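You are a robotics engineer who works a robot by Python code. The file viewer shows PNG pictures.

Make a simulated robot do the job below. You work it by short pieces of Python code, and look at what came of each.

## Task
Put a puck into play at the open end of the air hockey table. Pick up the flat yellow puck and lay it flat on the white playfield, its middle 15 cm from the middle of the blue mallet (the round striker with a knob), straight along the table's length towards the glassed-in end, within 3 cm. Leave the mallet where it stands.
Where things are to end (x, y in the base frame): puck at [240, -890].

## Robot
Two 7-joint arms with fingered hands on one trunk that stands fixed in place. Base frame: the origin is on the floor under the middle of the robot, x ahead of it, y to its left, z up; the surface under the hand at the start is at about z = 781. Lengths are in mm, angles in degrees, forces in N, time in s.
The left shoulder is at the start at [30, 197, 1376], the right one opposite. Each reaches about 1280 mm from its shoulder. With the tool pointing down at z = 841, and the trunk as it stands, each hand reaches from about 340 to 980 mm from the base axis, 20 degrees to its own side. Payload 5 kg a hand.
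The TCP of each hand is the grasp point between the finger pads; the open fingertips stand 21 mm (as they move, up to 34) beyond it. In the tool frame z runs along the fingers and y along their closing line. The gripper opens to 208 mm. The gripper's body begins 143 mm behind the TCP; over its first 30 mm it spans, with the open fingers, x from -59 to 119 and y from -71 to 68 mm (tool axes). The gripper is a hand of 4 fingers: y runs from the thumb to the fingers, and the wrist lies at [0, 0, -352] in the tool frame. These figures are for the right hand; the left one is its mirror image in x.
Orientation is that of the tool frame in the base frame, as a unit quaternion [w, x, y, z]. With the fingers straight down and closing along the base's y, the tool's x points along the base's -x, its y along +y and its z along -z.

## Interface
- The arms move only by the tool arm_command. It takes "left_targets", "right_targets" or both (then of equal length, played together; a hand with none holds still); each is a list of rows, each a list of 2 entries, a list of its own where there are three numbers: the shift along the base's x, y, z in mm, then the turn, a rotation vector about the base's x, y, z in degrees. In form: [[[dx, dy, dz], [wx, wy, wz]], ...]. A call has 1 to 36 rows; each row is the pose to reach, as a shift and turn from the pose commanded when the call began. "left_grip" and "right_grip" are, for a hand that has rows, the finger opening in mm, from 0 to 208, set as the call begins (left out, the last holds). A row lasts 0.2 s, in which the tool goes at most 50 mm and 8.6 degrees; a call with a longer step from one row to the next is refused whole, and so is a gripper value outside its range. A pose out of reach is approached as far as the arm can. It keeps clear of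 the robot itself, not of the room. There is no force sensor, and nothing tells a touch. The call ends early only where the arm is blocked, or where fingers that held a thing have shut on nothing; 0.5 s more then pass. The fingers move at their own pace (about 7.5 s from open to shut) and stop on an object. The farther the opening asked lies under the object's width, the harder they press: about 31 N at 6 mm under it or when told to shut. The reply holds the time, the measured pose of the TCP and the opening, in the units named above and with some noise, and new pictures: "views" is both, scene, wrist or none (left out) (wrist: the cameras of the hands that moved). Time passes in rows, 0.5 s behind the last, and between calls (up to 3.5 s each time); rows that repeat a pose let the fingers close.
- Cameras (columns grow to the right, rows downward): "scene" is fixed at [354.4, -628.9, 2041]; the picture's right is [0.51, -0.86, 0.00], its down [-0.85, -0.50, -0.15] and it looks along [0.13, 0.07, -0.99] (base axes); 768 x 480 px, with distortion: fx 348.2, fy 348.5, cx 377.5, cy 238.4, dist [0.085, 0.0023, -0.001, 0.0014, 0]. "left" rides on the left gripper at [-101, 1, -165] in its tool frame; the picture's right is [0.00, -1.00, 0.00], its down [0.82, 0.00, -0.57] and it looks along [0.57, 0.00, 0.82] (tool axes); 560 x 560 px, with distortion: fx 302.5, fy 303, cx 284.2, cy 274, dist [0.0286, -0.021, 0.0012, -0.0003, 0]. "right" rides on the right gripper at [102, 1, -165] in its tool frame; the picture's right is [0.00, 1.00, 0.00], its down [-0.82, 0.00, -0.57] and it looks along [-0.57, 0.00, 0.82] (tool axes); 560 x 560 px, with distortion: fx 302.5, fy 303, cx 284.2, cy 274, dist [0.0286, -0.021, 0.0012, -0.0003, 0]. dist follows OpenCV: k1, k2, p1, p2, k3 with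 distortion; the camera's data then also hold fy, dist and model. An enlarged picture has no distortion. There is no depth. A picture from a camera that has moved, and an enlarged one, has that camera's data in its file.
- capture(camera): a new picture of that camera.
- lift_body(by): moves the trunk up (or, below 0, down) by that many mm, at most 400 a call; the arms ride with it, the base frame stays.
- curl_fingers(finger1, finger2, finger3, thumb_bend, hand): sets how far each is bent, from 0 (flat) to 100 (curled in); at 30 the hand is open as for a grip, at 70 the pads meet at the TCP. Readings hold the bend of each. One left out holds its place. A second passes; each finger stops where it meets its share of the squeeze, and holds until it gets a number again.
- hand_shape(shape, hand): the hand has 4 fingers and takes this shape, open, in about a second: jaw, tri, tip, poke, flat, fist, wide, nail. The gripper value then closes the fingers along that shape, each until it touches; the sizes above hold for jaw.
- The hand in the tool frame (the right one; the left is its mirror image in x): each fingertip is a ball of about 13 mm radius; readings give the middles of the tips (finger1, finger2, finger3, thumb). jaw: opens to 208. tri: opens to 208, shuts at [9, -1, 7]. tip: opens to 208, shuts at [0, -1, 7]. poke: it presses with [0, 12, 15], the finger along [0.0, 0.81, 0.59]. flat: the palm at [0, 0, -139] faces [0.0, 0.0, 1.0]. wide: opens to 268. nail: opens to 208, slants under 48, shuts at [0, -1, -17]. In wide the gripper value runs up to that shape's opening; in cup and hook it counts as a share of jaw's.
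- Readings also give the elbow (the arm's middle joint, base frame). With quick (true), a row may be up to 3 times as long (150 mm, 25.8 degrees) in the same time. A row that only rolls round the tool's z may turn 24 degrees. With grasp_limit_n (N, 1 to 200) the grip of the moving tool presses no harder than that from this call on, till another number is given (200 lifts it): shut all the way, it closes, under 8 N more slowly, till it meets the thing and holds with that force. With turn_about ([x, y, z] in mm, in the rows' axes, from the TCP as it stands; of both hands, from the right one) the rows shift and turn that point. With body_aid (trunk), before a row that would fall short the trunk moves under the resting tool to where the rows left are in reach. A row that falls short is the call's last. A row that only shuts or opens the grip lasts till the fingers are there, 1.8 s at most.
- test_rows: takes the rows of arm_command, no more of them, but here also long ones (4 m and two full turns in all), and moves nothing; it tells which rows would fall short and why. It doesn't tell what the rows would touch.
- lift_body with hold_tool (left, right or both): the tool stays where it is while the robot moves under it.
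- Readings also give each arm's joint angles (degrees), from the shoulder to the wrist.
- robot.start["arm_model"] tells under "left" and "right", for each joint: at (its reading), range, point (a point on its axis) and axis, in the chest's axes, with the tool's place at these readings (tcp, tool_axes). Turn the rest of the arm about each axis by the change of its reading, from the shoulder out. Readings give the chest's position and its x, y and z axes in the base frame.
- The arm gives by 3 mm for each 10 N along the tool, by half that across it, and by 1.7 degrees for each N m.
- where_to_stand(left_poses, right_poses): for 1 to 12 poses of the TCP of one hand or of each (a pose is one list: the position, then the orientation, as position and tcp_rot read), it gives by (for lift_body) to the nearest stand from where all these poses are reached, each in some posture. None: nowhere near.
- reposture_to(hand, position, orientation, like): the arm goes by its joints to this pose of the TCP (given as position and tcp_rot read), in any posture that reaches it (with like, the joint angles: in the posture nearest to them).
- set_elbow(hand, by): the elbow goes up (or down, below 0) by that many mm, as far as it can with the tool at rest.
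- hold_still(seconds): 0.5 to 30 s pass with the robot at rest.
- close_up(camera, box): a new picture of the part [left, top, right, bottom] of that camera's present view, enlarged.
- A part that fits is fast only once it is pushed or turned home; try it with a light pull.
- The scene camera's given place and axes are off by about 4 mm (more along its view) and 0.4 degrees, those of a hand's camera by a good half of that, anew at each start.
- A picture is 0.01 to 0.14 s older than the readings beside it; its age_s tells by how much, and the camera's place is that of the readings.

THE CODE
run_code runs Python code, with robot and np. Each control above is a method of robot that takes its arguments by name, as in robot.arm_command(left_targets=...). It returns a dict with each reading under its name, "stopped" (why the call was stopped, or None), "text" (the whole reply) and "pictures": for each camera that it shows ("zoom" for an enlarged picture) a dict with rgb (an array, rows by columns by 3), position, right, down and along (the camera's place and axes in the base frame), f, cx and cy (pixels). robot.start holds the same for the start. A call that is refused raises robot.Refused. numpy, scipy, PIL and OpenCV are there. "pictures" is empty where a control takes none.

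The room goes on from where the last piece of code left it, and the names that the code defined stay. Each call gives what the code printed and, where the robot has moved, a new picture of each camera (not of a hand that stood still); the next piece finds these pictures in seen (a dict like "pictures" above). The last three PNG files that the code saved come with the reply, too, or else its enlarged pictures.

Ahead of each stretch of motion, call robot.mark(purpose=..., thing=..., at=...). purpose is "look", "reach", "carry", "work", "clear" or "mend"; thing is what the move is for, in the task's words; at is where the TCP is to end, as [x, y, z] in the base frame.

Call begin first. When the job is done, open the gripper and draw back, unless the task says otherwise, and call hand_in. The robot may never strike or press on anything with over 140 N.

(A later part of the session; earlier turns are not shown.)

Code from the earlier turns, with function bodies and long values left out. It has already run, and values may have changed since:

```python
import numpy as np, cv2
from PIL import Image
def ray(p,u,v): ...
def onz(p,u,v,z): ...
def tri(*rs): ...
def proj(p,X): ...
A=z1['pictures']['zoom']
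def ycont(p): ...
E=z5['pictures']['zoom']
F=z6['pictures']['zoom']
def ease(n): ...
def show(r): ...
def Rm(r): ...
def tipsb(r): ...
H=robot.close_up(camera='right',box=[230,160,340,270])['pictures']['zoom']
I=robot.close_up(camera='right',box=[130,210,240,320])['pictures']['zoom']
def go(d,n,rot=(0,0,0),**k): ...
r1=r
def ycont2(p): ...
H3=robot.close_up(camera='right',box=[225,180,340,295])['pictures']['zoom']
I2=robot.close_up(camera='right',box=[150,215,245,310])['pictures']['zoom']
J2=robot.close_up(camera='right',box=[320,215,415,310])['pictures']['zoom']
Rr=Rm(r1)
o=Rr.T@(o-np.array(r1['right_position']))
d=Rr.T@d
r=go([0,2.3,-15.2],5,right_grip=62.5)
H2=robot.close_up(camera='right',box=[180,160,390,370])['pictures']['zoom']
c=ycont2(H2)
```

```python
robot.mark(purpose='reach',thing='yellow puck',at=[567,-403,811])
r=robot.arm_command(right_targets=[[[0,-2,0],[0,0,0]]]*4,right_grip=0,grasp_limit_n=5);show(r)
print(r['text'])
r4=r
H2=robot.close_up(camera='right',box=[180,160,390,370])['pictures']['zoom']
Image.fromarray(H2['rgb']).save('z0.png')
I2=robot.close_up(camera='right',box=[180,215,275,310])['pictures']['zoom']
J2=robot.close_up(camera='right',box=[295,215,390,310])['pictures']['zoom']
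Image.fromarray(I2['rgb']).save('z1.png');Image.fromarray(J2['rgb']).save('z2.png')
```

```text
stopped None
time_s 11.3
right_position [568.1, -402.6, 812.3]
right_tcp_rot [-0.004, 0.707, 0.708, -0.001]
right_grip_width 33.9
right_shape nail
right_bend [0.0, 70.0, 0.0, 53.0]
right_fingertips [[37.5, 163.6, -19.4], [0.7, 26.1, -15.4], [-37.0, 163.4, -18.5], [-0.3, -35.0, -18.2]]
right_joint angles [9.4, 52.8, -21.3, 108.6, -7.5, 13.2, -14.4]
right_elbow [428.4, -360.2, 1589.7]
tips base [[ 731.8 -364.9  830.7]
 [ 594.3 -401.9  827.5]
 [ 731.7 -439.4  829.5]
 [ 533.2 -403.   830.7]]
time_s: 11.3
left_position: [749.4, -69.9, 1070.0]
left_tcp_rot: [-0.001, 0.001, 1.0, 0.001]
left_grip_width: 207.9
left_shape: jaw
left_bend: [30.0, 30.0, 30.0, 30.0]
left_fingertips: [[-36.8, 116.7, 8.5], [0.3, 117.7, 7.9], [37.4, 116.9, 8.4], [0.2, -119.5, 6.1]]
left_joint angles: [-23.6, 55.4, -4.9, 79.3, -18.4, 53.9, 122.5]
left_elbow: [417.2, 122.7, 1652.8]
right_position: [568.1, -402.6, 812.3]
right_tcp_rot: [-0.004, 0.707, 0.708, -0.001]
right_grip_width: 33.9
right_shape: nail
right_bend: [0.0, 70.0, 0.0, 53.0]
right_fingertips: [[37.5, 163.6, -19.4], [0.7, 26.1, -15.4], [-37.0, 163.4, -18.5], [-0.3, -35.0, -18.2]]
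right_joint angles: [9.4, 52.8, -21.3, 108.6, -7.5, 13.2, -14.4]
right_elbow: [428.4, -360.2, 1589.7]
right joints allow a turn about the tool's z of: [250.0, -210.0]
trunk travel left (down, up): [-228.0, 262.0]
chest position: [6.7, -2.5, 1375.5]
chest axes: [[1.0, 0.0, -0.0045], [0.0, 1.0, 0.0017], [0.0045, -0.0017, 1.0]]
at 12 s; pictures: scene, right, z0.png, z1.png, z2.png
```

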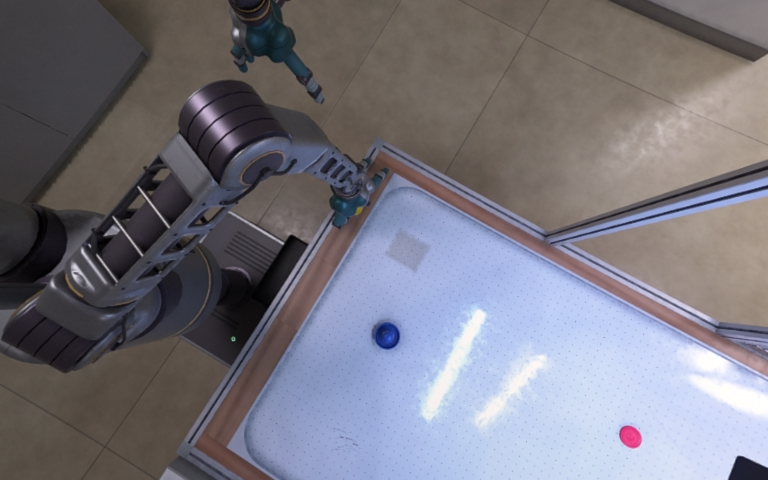

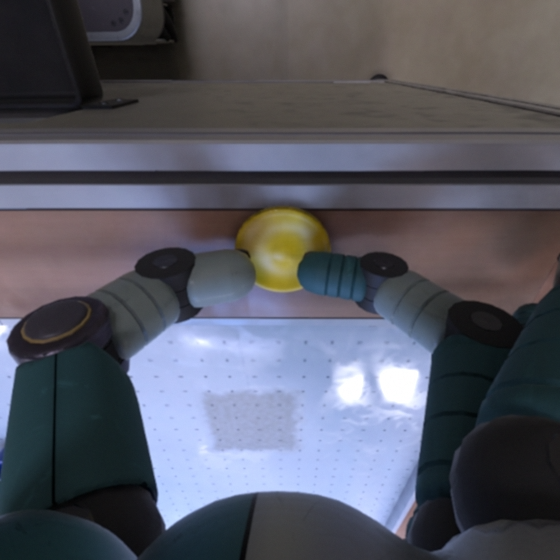

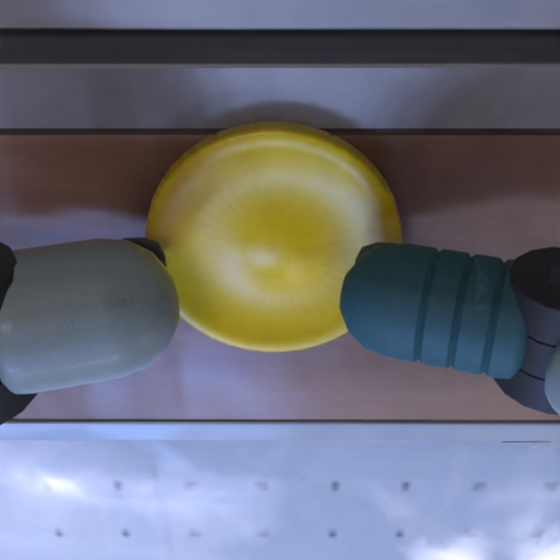

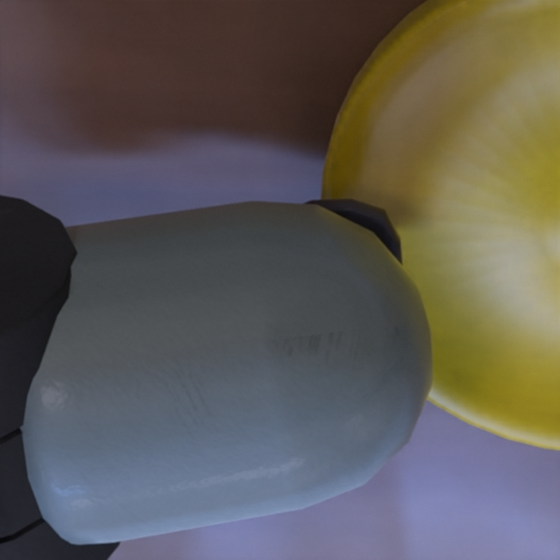

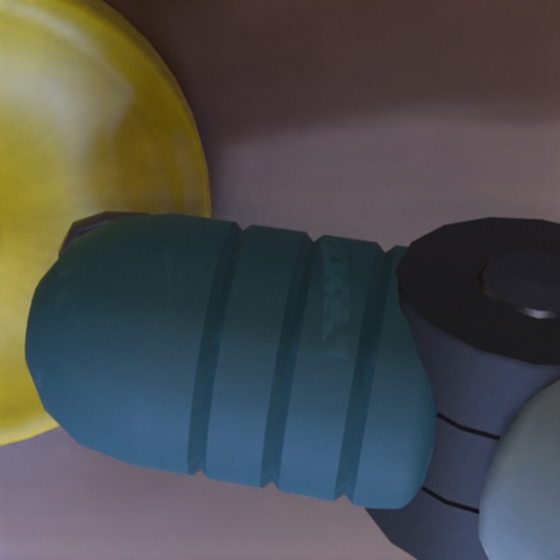

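```python
robot.mark(purpose='mend',thing='yellow puck',at=[567,-403.5,816])
rows=[[[-0.5,-0.5,2],[0,0,0]],[[-1,-1,4],[0,0,0]],[[-1,-1,4],[0,0,0]]]
r=robot.arm_command(right_targets=rows,right_grip=55);show(r)
r5=r
def look(z=(801,804,807)):
    H2=robot.close_up(camera='right',box=[190,165,380,355])['pictures']['zoom']
    Image.fromarray(H2['rgb']).save('z0.png')
    I2=robot.close_up(camera='right',box=[180,215,275,310])['pictures']['zoom']
    J2=robot.close_up(camera='right',box=[295,215,390,310])['pictures']['zoom']
    Image.fromarray(I2['rgb']).save('z1.png');Image.fromarray(J2['rgb']).save('z2.png')
    c=ycont2(H2)
    for zz in z:
        Pp=np.array([onz(H2,u,v,zz) for u,v in c]);e=cv2.fitEllipse(Pp[:,:2].astype(np.float32));print(zz,np.array(e[0]),np.array(e[1]),Pp.min(0),Pp.max(0))
    return H2,I2,J2
L5=look()
```

```text
stopped None
time_s 12.8
right_position [565.6, -404.1, 815.9]
right_tcp_rot [-0.003, 0.707, 0.708, -0.001]
right_grip_width 52.4
right_shape nail
right_bend [0.0, 62.0, 0.0, 52.0]
right_fingertips [[37.5, 163.6, -19.4], [-0.3, 40.2, -8.9], [-37.0, 163.4, -18.5], [0.0, -42.2, -10.9]]
right_joint angles [9.3, 52.3, -21.4, 108.9, -7.6, 13.2, -14.5]
right_elbow [426.6, -364.0, 1593.5]
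tips base [[ 729.3 -366.4  834.5]
 [ 605.9 -404.4  824.6]
 [ 729.2 -440.9  833.4]
 [ 523.5 -404.2  827. ]]
801 [ 566.8 -405.8] [63.1 65.3] [ 534.3 -438.1  801. ] [ 598.5 -373.6  801. ]
804 [ 566.8 -404.1] [62.  64.2] [ 534.8 -435.9  804. ] [ 598.  -372.4  804. ]
807 [ 566.8 -402.4] [61.  63.1] [ 535.4 -433.6  807. ] [ 597.5 -371.2  807. ]
at 13 s; pictures: scene, right, z0.png, z1.png, z2.png
```

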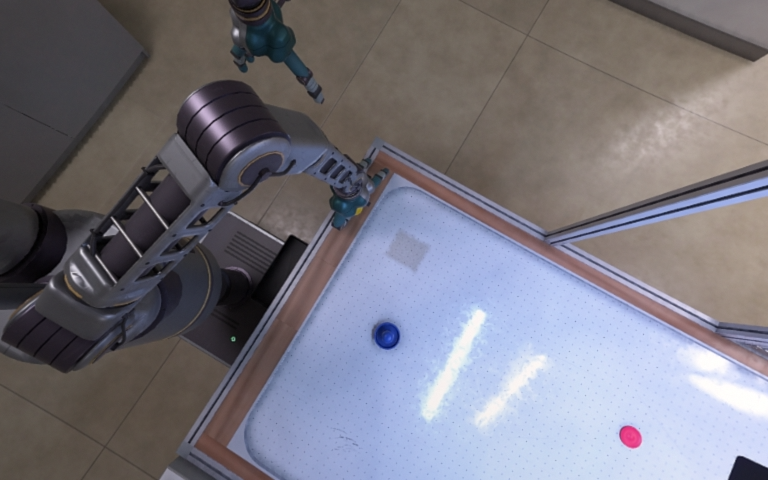

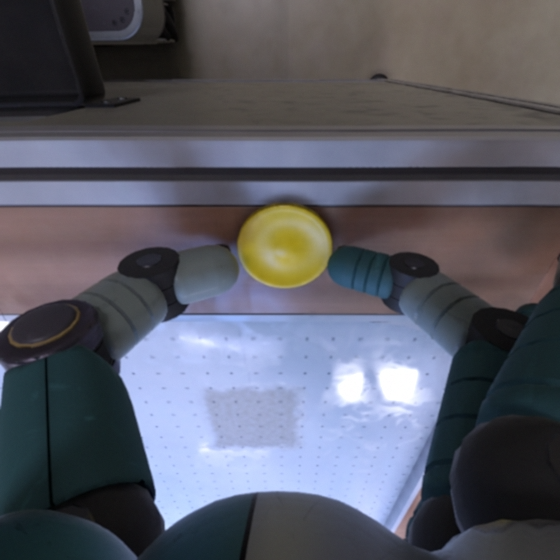

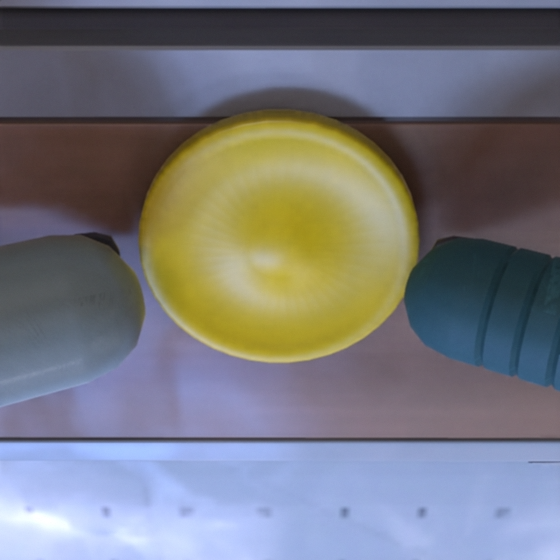

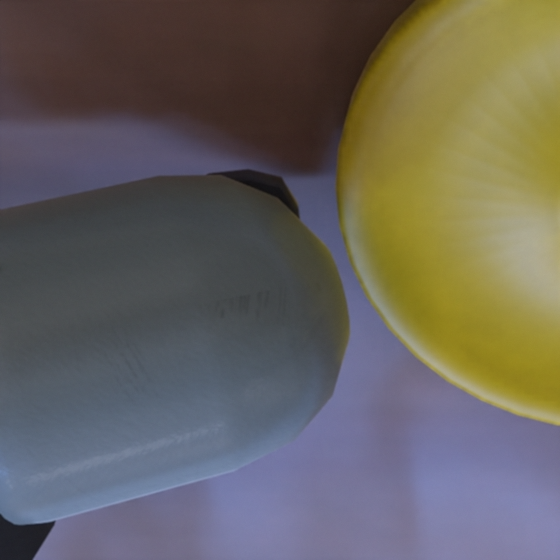

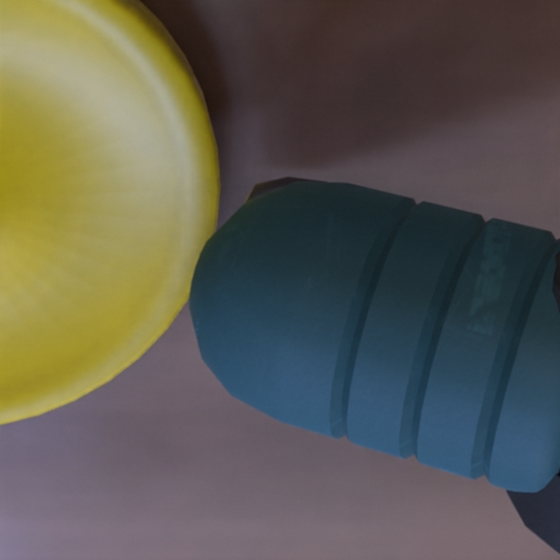

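```python
robot.mark(purpose='reach',thing='yellow puck',at=[566,-404,802])
r=go([0,0,-14],4);show(r)
r6=r
L6=look()
```

```text
stopped None
time_s 14.1
right_position [566.0, -404.7, 804.8]
right_tcp_rot [-0.004, 0.707, 0.708, -0.003]
right_grip_width 55.1
right_shape nail
right_bend [0.0, 63.0, 0.0, 47.0]
right_fingertips [[37.5, 163.6, -19.4], [-0.3, 40.2, -8.9], [-37.0, 163.4, -18.5], [-0.4, -42.5, -12.4]]
right_joint angles [9.8, 53.6, -21.2, 107.9, -7.6, 13.3, -14.5]
right_elbow [429.8, -362.7, 1582.9]
tips base [[ 729.7 -367.   822.6]
 [ 606.3 -405.   813.3]
 [ 729.6 -441.5  821.6]
 [ 523.6 -405.2  817.6]]
801 [ 565.1 -403.9] [57.3 59.5] [ 530.7 -436.8  801. ] [ 596.3 -372.   801. ]
804 [ 565.1 -402.1] [56.3 58.5] [ 531.3 -434.4  804. ] [ 595.8 -370.8  804. ]
807 [ 565.2 -400.3] [55.3 57.4] [ 532.  -432.1  807. ] [ 595.3 -369.5  807. ]
at 14 s; pictures: scene, right, z0.png, z1.png, z2.png
```

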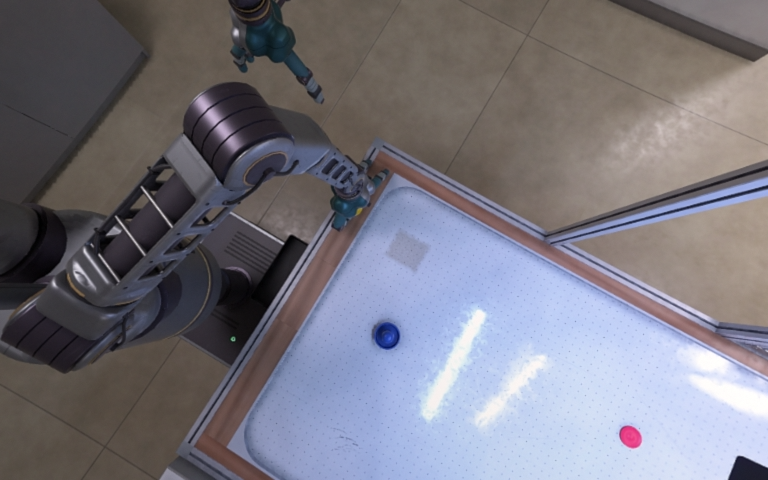

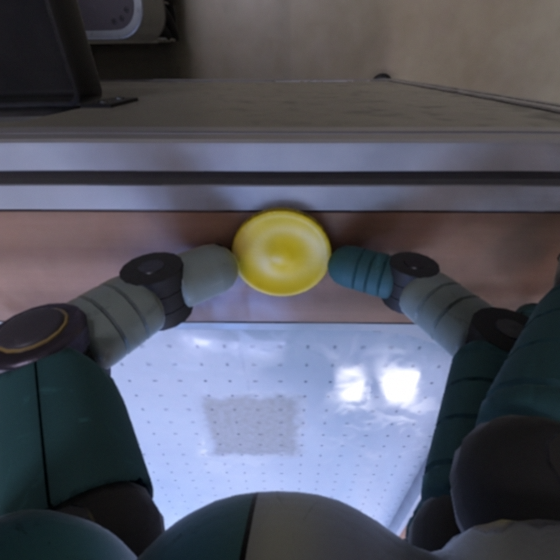

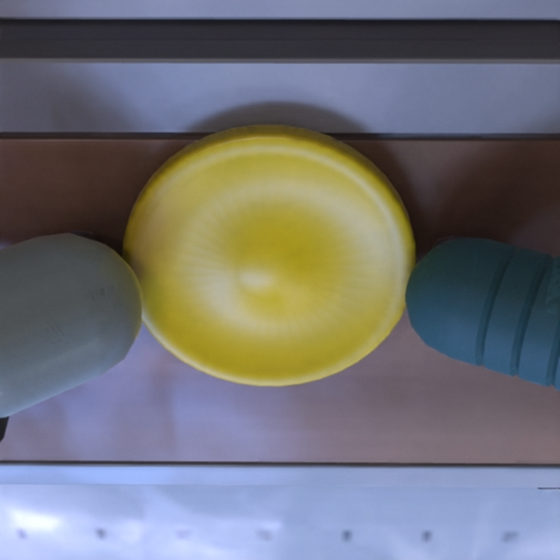

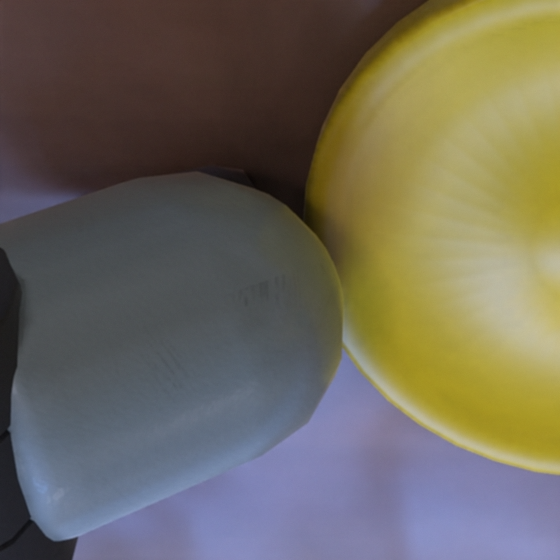

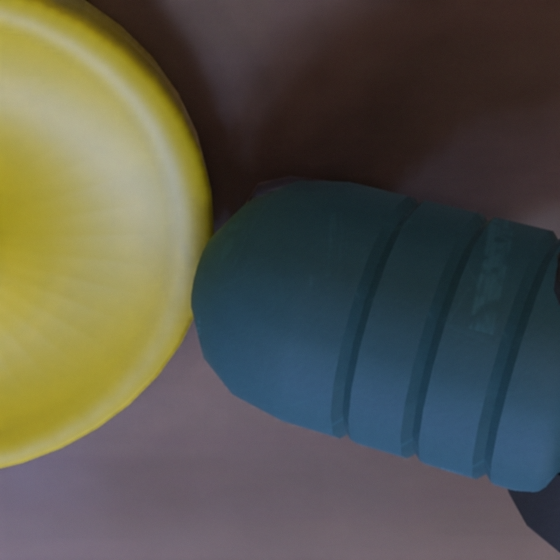

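```python
r=robot.arm_command(right_targets=[[[0,0,0],[0,0,0]]],right_grip=0,grasp_limit_n=5);show(r)
r7=r
L7=look()
```

```text
stopped None
time_s 15.3
right_position [566.7, -404.3, 804.6]
right_tcp_rot [-0.002, 0.706, 0.708, -0.002]
right_grip_width 50.5
right_shape nail
right_bend [11.0, 65.0, 11.0, 51.0]
right_fingertips [[36.5, 147.7, -6.7], [-0.6, 38.7, -14.0], [-36.8, 148.0, -7.7], [-0.4, -40.3, -14.9]]
right_joint angles [9.9, 53.6, -21.1, 108.0, -7.6, 12.8, -14.6]
right_elbow [428.1, -363.6, 1580.8]
tips base [[ 714.3 -367.4  810.5]
 [ 605.5 -404.8  818.4]
 [ 714.8 -440.7  811.5]
 [ 526.5 -404.8  819.7]]
801 [ 567.9 -406.5] [57.5 58.9] [ 533.8 -439.9  801. ] [ 599.7 -374.6  801. ]
804 [ 567.9 -404.7] [56.5 57.8] [ 534.5 -437.5  804. ] [ 599.1 -373.4  804. ]
807 [ 568.  -402.9] [55.4 56.8] [ 535.1 -435.1  807. ] [ 598.6 -372.1  807. ]
at 15 s; pictures: scene, right, z0.png, z1.png, z2.png
```

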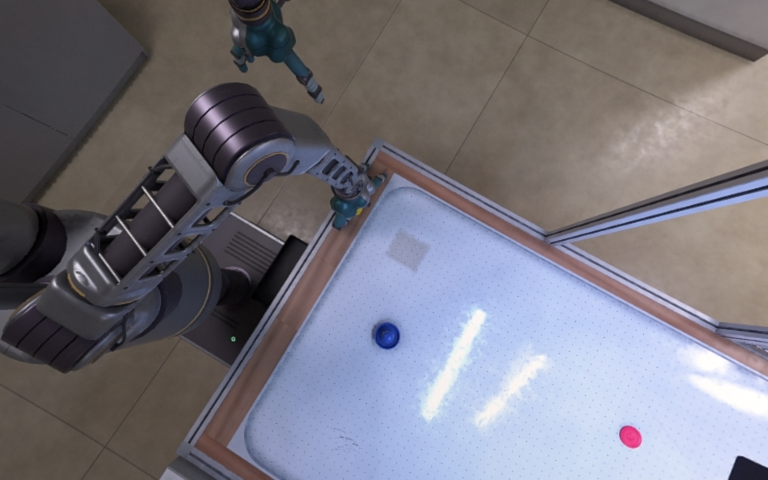

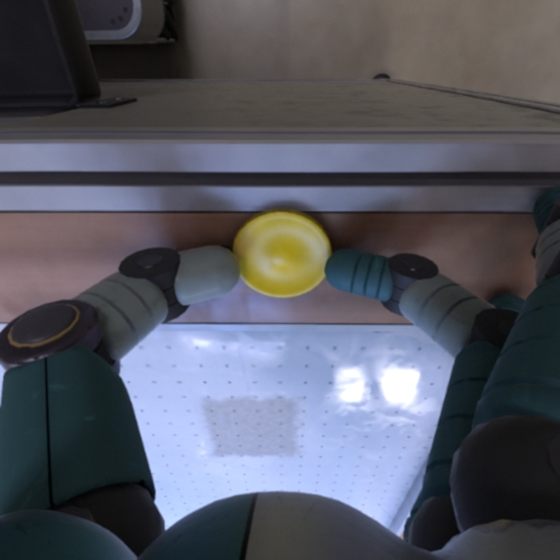

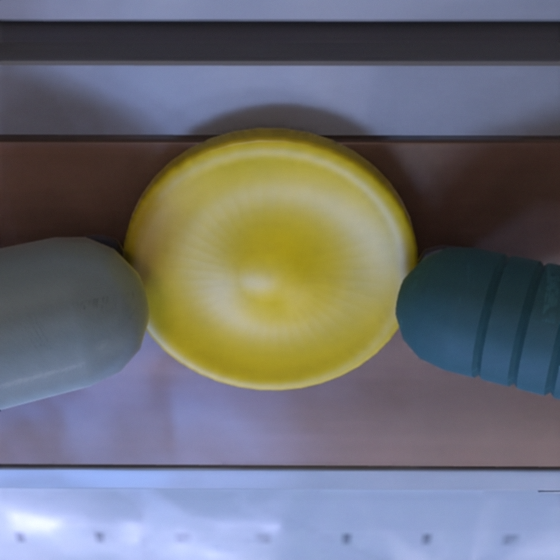

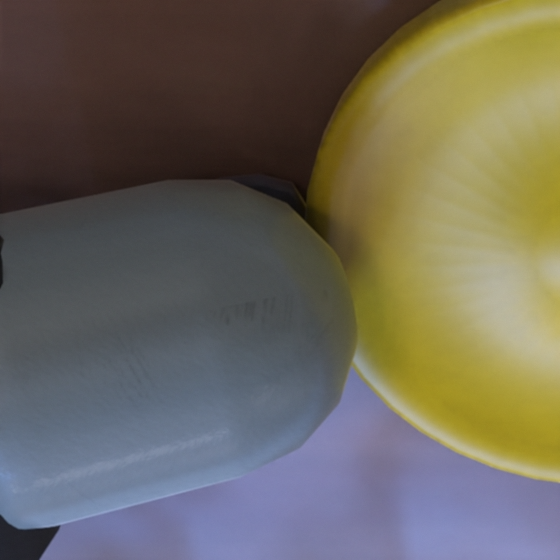

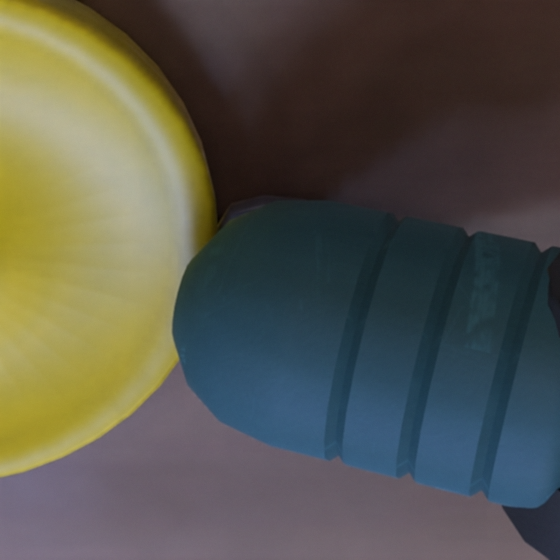

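```python
robot.mark(purpose='carry',thing='yellow puck',at=[566,-404,838])
r=robot.arm_command(right_targets=[[[0,0,z],[0,0,0]] for z in (5,12,20,28,36)]);show(r)
r8=r
L8=look((830,834,838))
```

```text
stopped None
time_s 16.8
right_position [566.3, -403.5, 837.2]
right_tcp_rot [-0.002, 0.706, 0.708, -0.001]
right_grip_width 49.7
right_shape nail
right_bend [21.0, 64.0, 21.0, 50.0]
right_fingertips [[36.5, 132.2, 3.1], [-0.1, 38.2, -14.0], [-36.8, 132.6, 2.2], [0.0, -41.5, -14.6]]
right_joint angles [8.4, 50.0, -21.8, 110.0, -7.8, 14.6, -14.4]
right_elbow [416.2, -362.9, 1609.4]
tips base [[ 698.4 -366.6  833.6]
 [ 604.6 -403.5  851. ]
 [ 699.  -439.9  834.4]
 [ 524.9 -403.6  852. ]]
830 [ 566.9 -409.2] [58.8 60.1] [ 531.8 -443.4  830. ] [ 599.4 -376.3  830. ]
834 [ 566.9 -406.8] [57.4 58.7] [ 532.7 -440.1  834. ] [ 598.6 -374.6  834. ]
838 [ 566.9 -404.3] [56.1 57.3] [ 533.5 -436.9  838. ] [ 597.9 -372.9  838. ]
at 17 s; pictures: scene, right, z0.png, z1.png, z2.png
```

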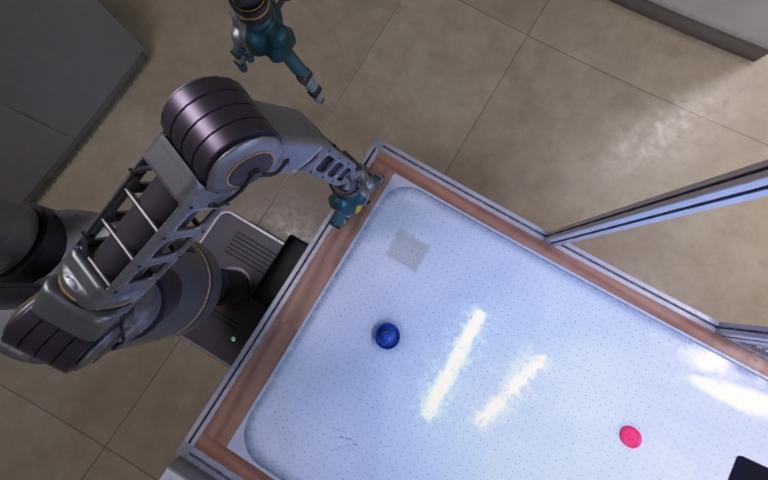

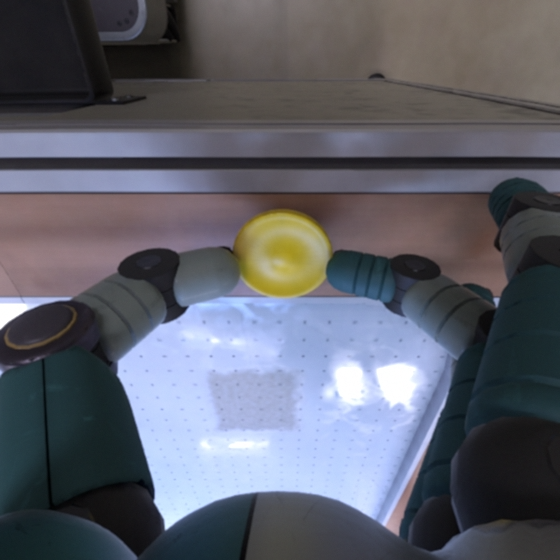

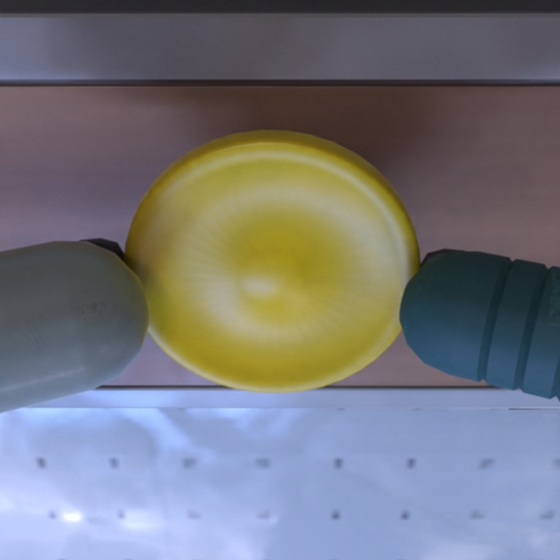

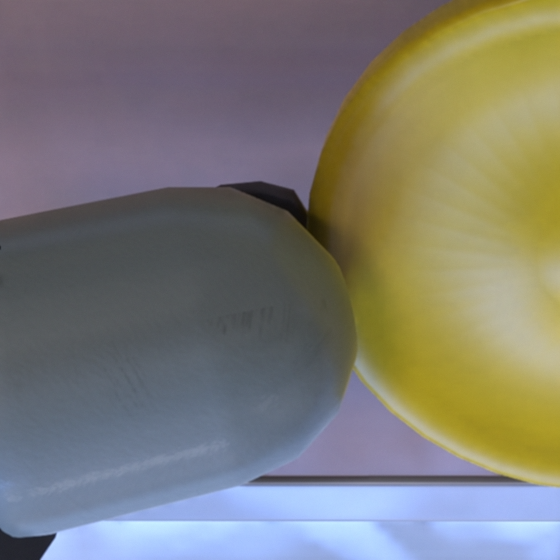

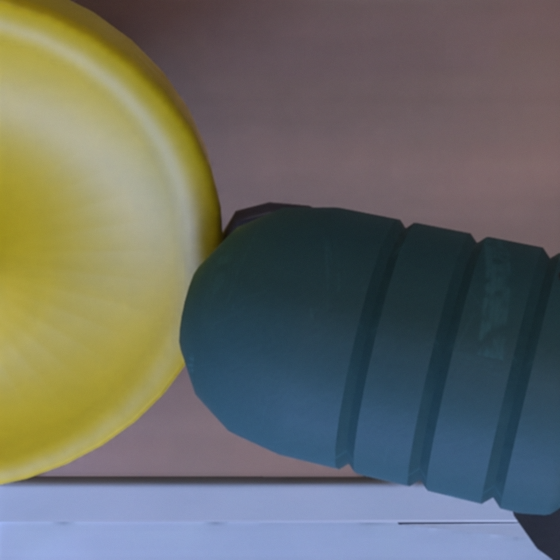

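```python
c=robot.capture(camera='right');print(c['text']);Image.fromarray(c['pictures']['right']['rgb']).save('z0.png')
def bez(P,t):
    P=np.array(P,float);return (1-t)**3*P[0]+3*t*(1-t)**2*P[1]+3*t*t*(1-t)*P[2]+t**3*P[3]
pc=np.array(r8['right_position'])
goal=np.array([239.,-889.,815.])
ctrl=[pc,[540,-520,915],[330,-900,900],goal]
path=np.array([bez(ctrl,t) for t in ease(22)])
print(path, np.linalg.norm(np.diff(path,axis=0),axis=1).max())
rows=[[(p-pc).tolist(),[0,0,0]] for p in path]
print(robot.test_rows(right_targets=rows)['text'])
```

```text
taken
[[ 565.8 -405.6  838.6]
 [ 564.2 -412.1  842.5]
 [ 560.9 -423.2  848.3]
 [ 555.4 -439.5  855.4]
 [ 547.1 -461.6  863.1]
 [ 535.4 -489.7  870.7]
 [ 520.  -523.4  877.4]
 [ 501.  -562.2  882.8]
 [ 478.8 -604.6  886.4]
 [ 453.8 -649.2  887.9]
 [ 426.9 -694.1  887.1]
 [ 399.2 -737.1  884.1]
 [ 371.5 -776.5  879. ]
 [ 345.1 -810.7  872. ]
 [ 320.6 -838.7  863.7]
 [ 298.9 -859.9  854.4]
 [ 280.4 -874.5  844.8]
 [ 265.3 -883.4  835.6]
 [ 253.7 -887.7  827.4]
 [ 245.5 -889.1  820.8]
 [ 240.7 -889.2  816.5]
 [ 239.  -889.   815. ]] 52.25144949456723
every row is in reach
right fingertips at the last pose, as now bent (base frame): [[371.0, -852.0, 813.0], [277.0, -889.0, 830.0], [371.0, -926.0, 813.0], [199.0, -889.0, 831.0]]
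at 17 s; pictures: scene, z0.png
```

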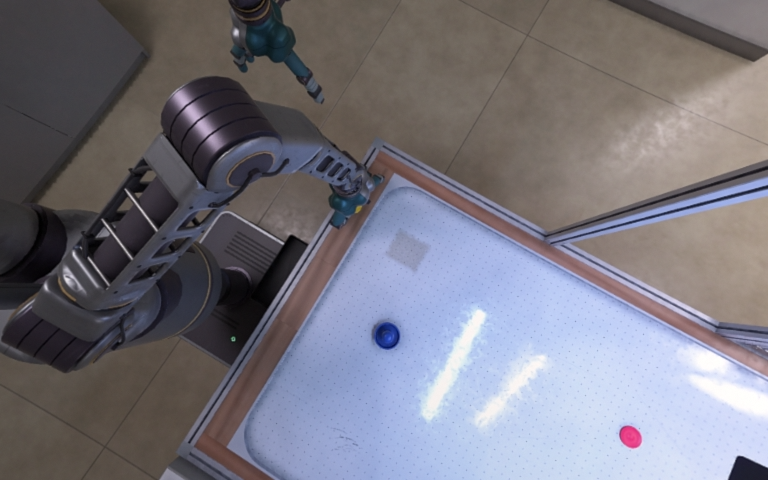

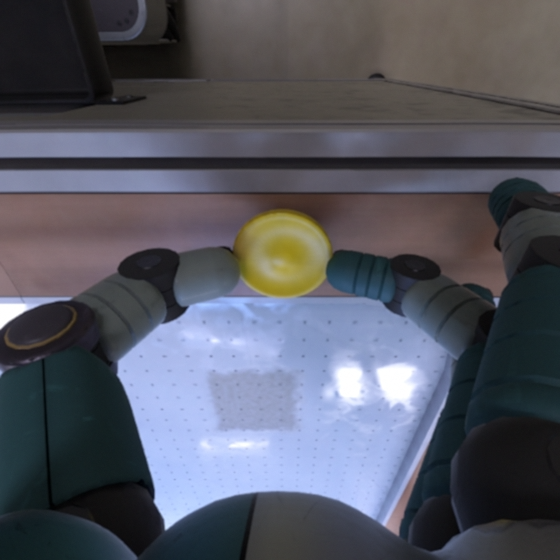

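```python
goal=np.array([239.,-889.,818.])
ctrl=[pc,[550,-480,910],[320,-900,905],goal]
e=ease(26)
path=np.array([bez(ctrl,t) for t in e])
print(np.linalg.norm(np.diff(path,axis=0),axis=1).max())
rows=[[(p-pc).tolist(),[0,float(-3.5*t),0]] for p,t in zip(path,e)]
robot.mark(purpose='carry',thing='yellow puck',at=[239,-889,787])
r=robot.arm_command(right_targets=rows);show(r)
r9=r
L9=look((812,816))
```

```text
45.9584921739733
stopped None
time_s 22.3
right_position [238.6, -889.2, 819.1]
right_tcp_rot [0.021, 0.709, 0.705, 0.02]
right_grip_width 49.7
right_shape nail
right_bend [21.0, 64.0, 21.0, 50.0]
right_fingertips [[36.5, 132.2, 3.1], [-0.1, 38.2, -14.0], [-36.8, 132.6, 2.2], [0.0, -41.5, -14.6]]
right_joint angles [77.6, 46.1, 3.0, 84.2, -7.4, 29.4, -70.4]
right_elbow [110.9, -641.0, 1531.4]
tips base [[ 371.  -853.4  823.6]
 [ 275.9 -889.5  835.3]
 [ 370.9 -926.7  824.6]
 [ 196.3 -888.9  831.3]]
812 [ 238.8 -897.7] [54.3 56.9] [ 211.7 -927.2  812. ] [ 268.2 -867.3  812. ]
816 [ 238.5 -895.2] [53.  55.6] [ 212.1 -924.   816. ] [ 267.3 -865.5  816. ]
at 22 s; pictures: scene, right, z0.png, z1.png, z2.png
```

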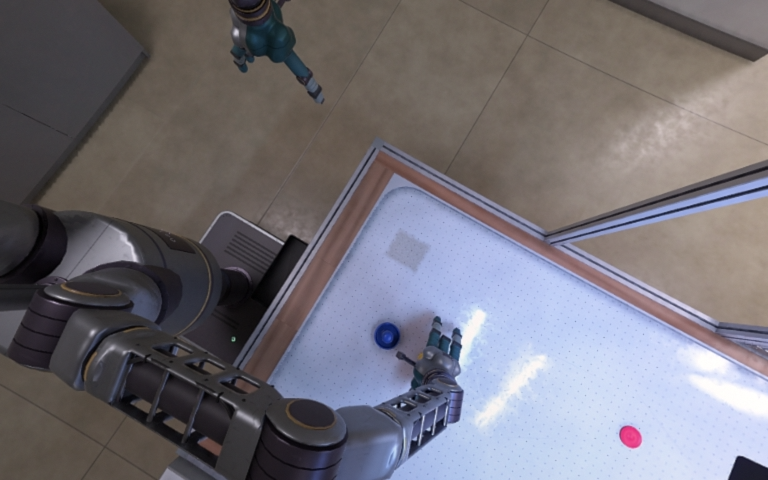

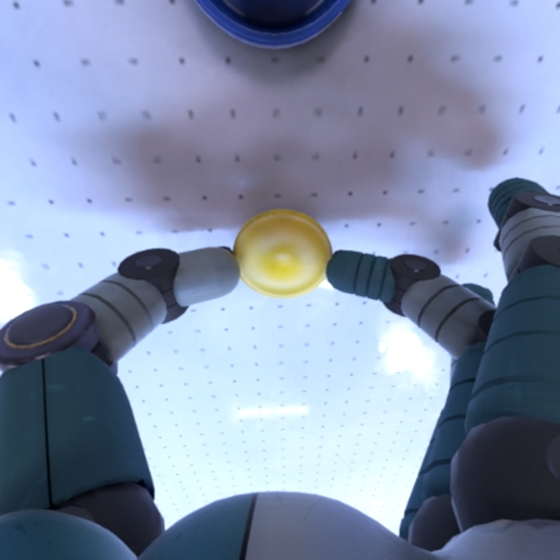

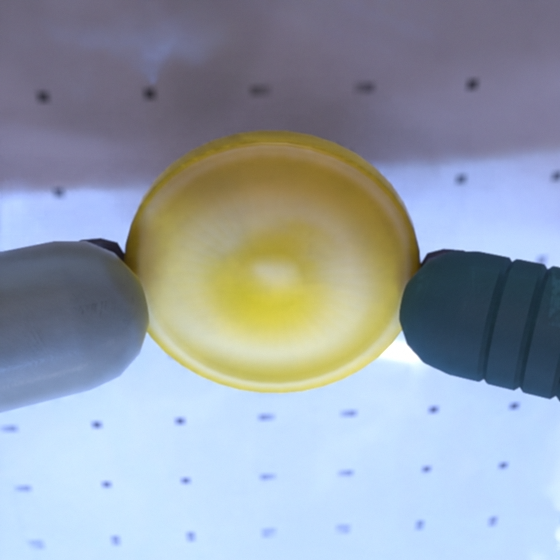

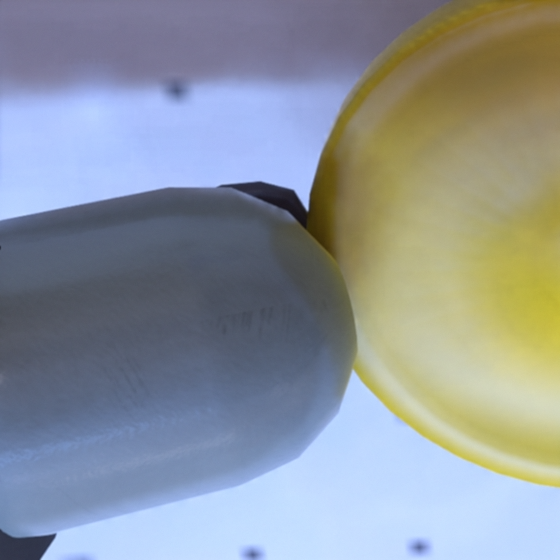

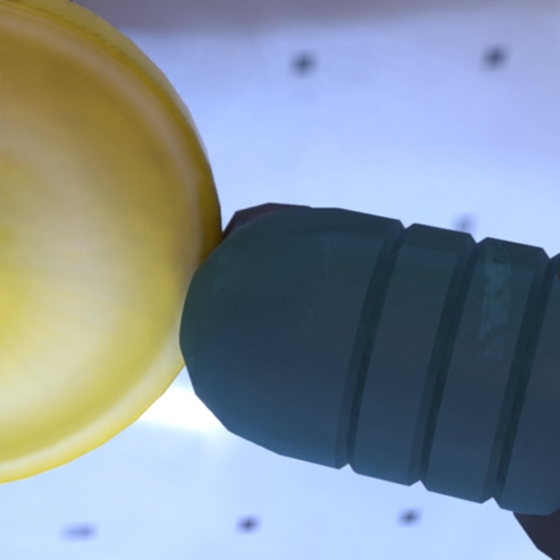

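```python
from scipy import ndimage as ndi
def holes(p,sig,thr):
    g=p['rgb'].astype(float).mean(2)
    d=(cv2.GaussianBlur(g,(0,0),sig*3)-cv2.GaussianBlur(g,(0,0),sig))/cv2.GaussianBlur(g,(0,0),sig*3)
    m=(d==ndi.maximum_filter(d,15))&(d>thr);v,u=np.nonzero(m);return np.c_[u,v]
h=holes(E,3,0.04);h=h[np.hypot(h[:,0]-384,h[:,1]-248)>135]
Ph=np.array([onz(E,u,v,781) for u,v in h])
ss=np.arange(22,32,0.02)
for ax in (0,1):
    sc=[abs(np.exp(2j*np.pi*Ph[:,ax]/s).mean()) for s in ss];print(ax,ss[np.argmax(sc)],max(sc))
for z in (776,779,782,785):
    a=onz(L9[0],43,96,z);b=onz(L9[0],473,84,z);print(z,a,b,np.linalg.norm(a-b)/4)
W=seen['right']
pts=[(196,2),(215,24),(240,41),(272,48),(305,42),(330,26),(351,2)]
for z in (790,795,800):
    Q=np.array([onz(W,u,v,z) for u,v in pts])[:,:2]
    s=np.linalg.lstsq(np.c_[2*Q,np.ones(len(Q))],(Q**2).sum(1),rcond=None)[0];print(z,s[:2],np.sqrt(s[2]+s[:2]@s[:2]))
print(np.linalg.norm(onz(E,278,248,797)-onz(E,490,248,797))/2)
```

```text
0 24.999999999999936 0.9967705454539196
1 25.039999999999935 0.9970954602582232
776 [ 186.2 -866.8  776. ] [ 289.1 -866.9  776. ] 25.732133252414204
779 [ 186.8 -865.7  779. ] [ 288.3 -865.8  779. ] 25.359023538749422
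782 [ 187.5 -864.5  782. ] [ 287.4 -864.7  782. ] 24.985913825084648
785 [ 188.1 -863.4  785. ] [ 286.6 -863.5  785. ] 24.612804111419873
790 [ 236.9 -737.5] 47.12431285760582
795 [ 236.8 -738.8] 45.90284285089708
800 [ 236.6 -740.2] 44.681372844236805
45.15392439222733
at 22 s; pictures: none, as the robot has not moved
```

```python
robot.mark(purpose='carry',thing='yellow puck',at=[239,-889,786])
r=go([0,0,-33],7);show(r)
r10=r
L10=look((784,))
```

```text
stopped None
time_s 24.2
right_position [238.3, -888.1, 787.2]
right_tcp_rot [0.023, 0.708, 0.705, 0.024]
right_grip_width 49.7
right_shape nail
right_bend [21.0, 64.0, 21.0, 50.0]
right_fingertips [[36.5, 132.2, 3.1], [-0.1, 38.2, -14.0], [-36.8, 132.6, 2.2], [0.0, -41.5, -14.6]]
right_joint angles [78.1, 49.3, 3.4, 82.5, -7.4, 27.7, -70.9]
right_elbow [113.3, -652.5, 1506.3]
tips base [[ 370.6 -852.2  792.9]
 [ 275.5 -888.4  803.7]
 [ 370.6 -925.5  793.8]
 [ 195.9 -887.9  799. ]]
784 [ 238.5 -889.9] [58.2 59.2] [ 206.3 -920.9  784. ] [ 271.4 -857.6  784. ]
at 24 s; pictures: scene, right, z0.png, z1.png, z2.png
```

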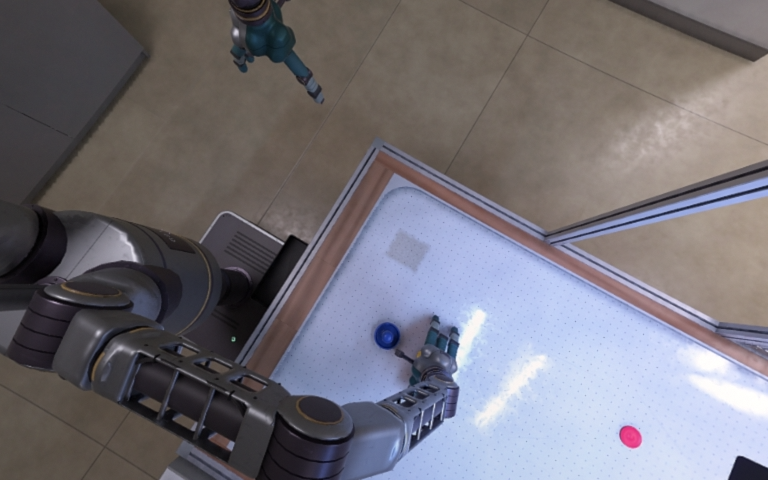

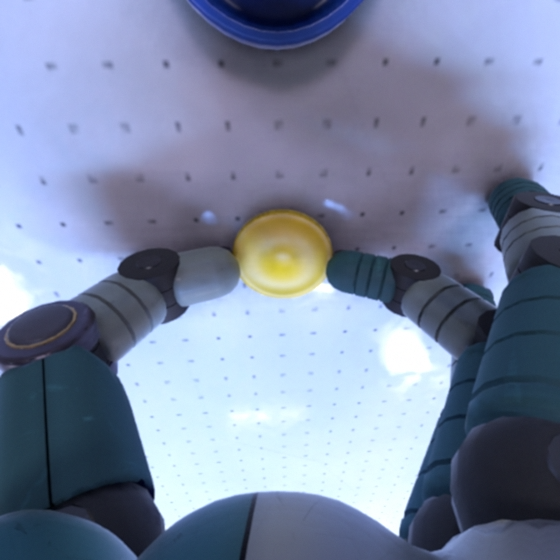

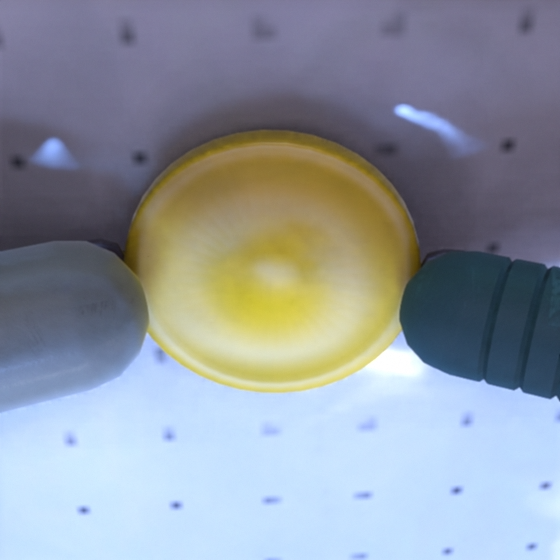

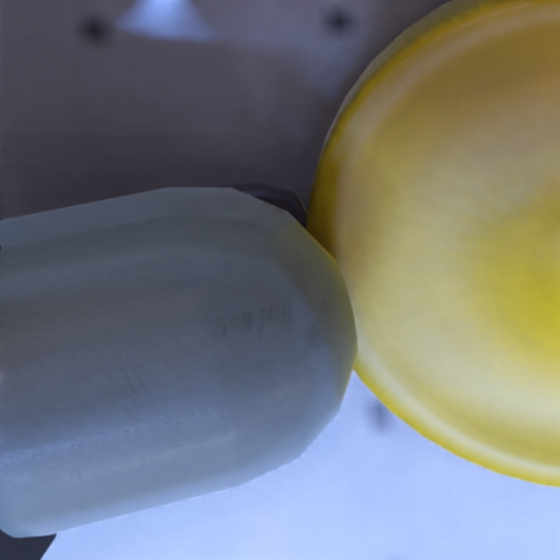

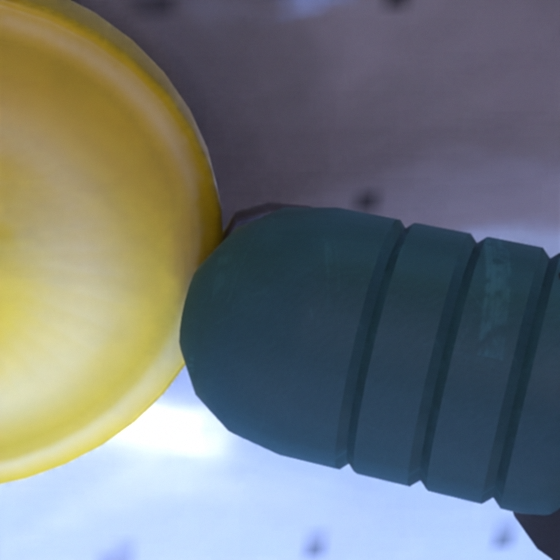

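```python
robot.mark(purpose='clear',thing='yellow puck',at=[239,-889,791])
r=robot.arm_command(right_targets=[[[0,0,0],[0,0,0]],[[0,0,1.5],[0,0.5,0]],[[0,0,4],[0,1.5,0]]],right_grip=60);show(r)
r11=r
L11=look((784,))
```

```text
stopped None
time_s 26.2
right_position [238.4, -888.5, 790.6]
right_tcp_rot [0.014, 0.707, 0.707, 0.014]
right_grip_width 58.0
right_shape nail
right_bend [21.0, 60.0, 21.0, 48.0]
right_fingertips [[36.5, 132.2, 3.1], [0.2, 44.5, -3.4], [-36.8, 132.6, 2.2], [0.4, -42.6, -9.9]]
right_joint angles [76.3, 49.0, 1.7, 82.4, -8.1, 28.5, -69.4]
right_elbow [124.1, -649.7, 1509.4]
tips base [[ 370.6 -852.   792.7]
 [ 282.7 -888.3  795.8]
 [ 371.  -925.3  793.7]
 [ 195.4 -888.1  798.8]]
784 [ 241.1 -890.6] [53.5 53.7] [ 212.2 -918.7  784. ] [ 268.9 -861.5  784. ]
at 26 s; pictures: scene, right, z0.png, z1.png, z2.png
```

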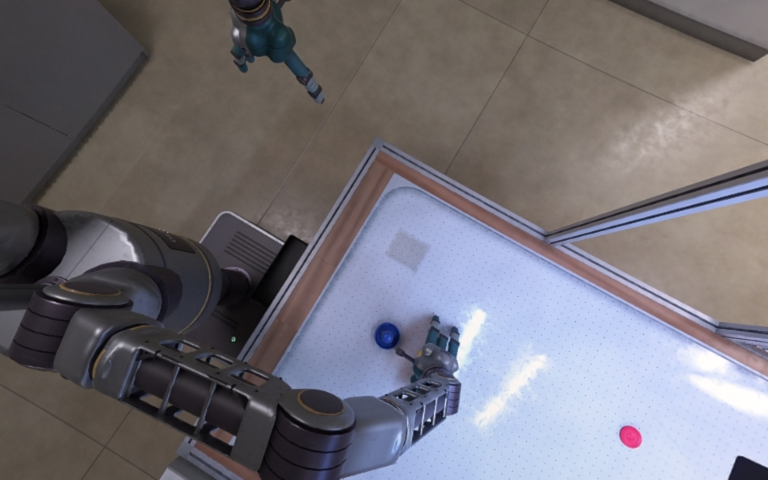

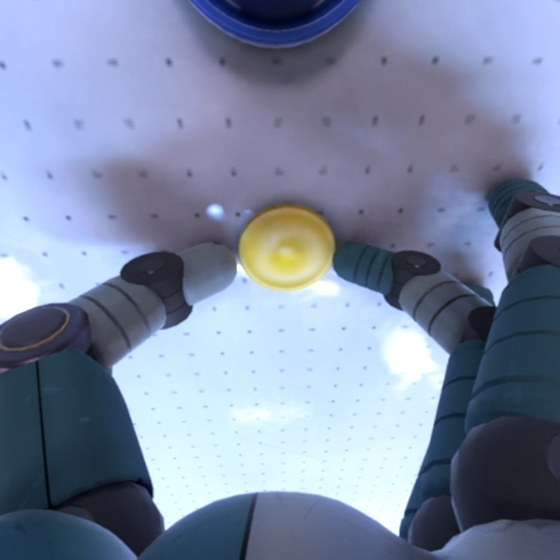

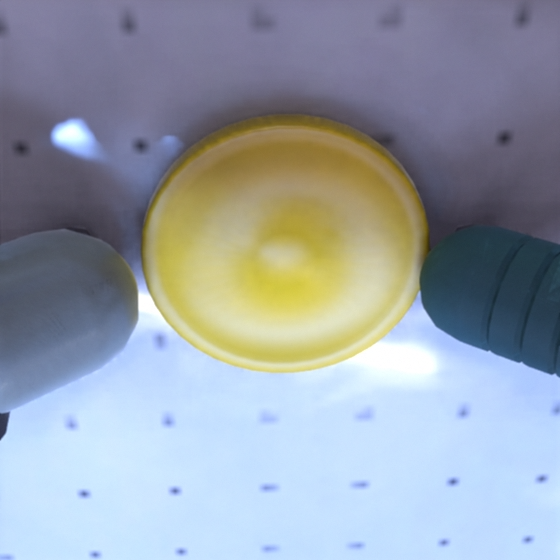

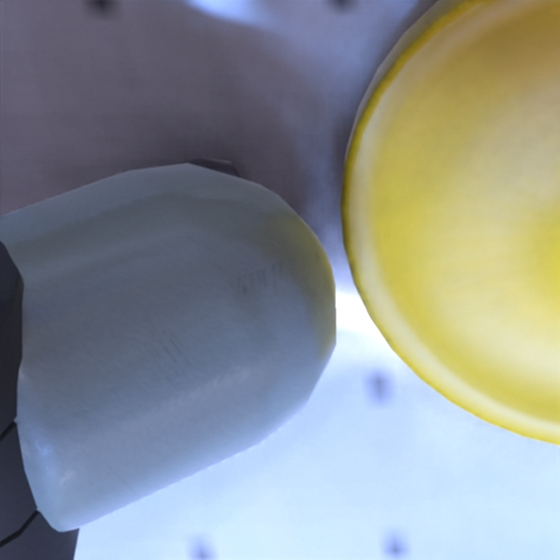

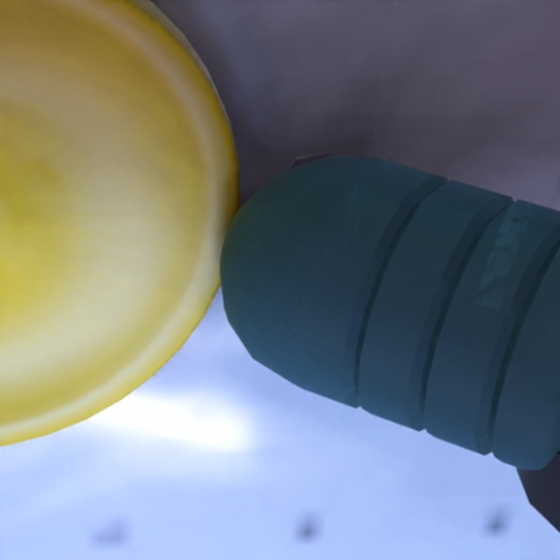

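```python
pc=np.array(r11['right_position']);end=np.array([280.,-710.,1030.])
ctrl=[pc,pc+[0,0,130],pc+[10,50,220],end]
t=np.arange(1,13)/12; e=0.25*np.sin(t*np.pi/2)+0.75*t*t*(3-2*t)
path=np.array([bez(ctrl,s) for s in e]);print(path[:4]-pc,np.linalg.norm(np.diff(path,axis=0),axis=1).max())
robot.mark(purpose='clear',thing='yellow puck',at=end.tolist())
r=robot.arm_command(right_targets=[[(p-pc).tolist(),[0,float(2*s),0]] for p,s in zip(path,e)],right_grip=130);show(r)
K=robot.close_up(camera='right',box=[150,120,370,340])['pictures']['zoom'];Image.fromarray(K['rgb']).save('z0.png')
K2=robot.close_up(camera='scene',box=[350,305,470,385])['pictures']['zoom'];Image.fromarray(K2['rgb']).save('z1.png')
```

```text
[[  0.1   0.3  18.2]
 [  0.5   2.2  45.1]
 [  1.5   7.1  77.3]
 [  3.4  16.2 111.3]] 36.04832224297891
stopped None
time_s 29.1
right_position [280.8, -710.3, 1029.3]
right_tcp_rot [0.001, 0.708, 0.706, -0.002]
right_grip_width 129.1
right_shape nail
right_bend [0.0, 45.0, 0.0, 45.0]
right_fingertips [[36.6, 163.9, -19.8], [-0.6, 77.0, 8.0], [-36.2, 164.0, -19.7], [-0.5, -80.4, 5.6]]
right_joint angles [58.9, 16.5, -4.3, 115.4, -15.6, 30.5, -50.4]
right_elbow [117.5, -495.8, 1741.8]
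tips base [[ 444.8 -674.1 1048.7]
 [ 357.8 -711.2 1021.2]
 [ 444.7 -746.9 1048.9]
 [ 200.4 -710.6 1023.8]]
at 29 s; pictures: scene, right, z0.png, z1.png
```

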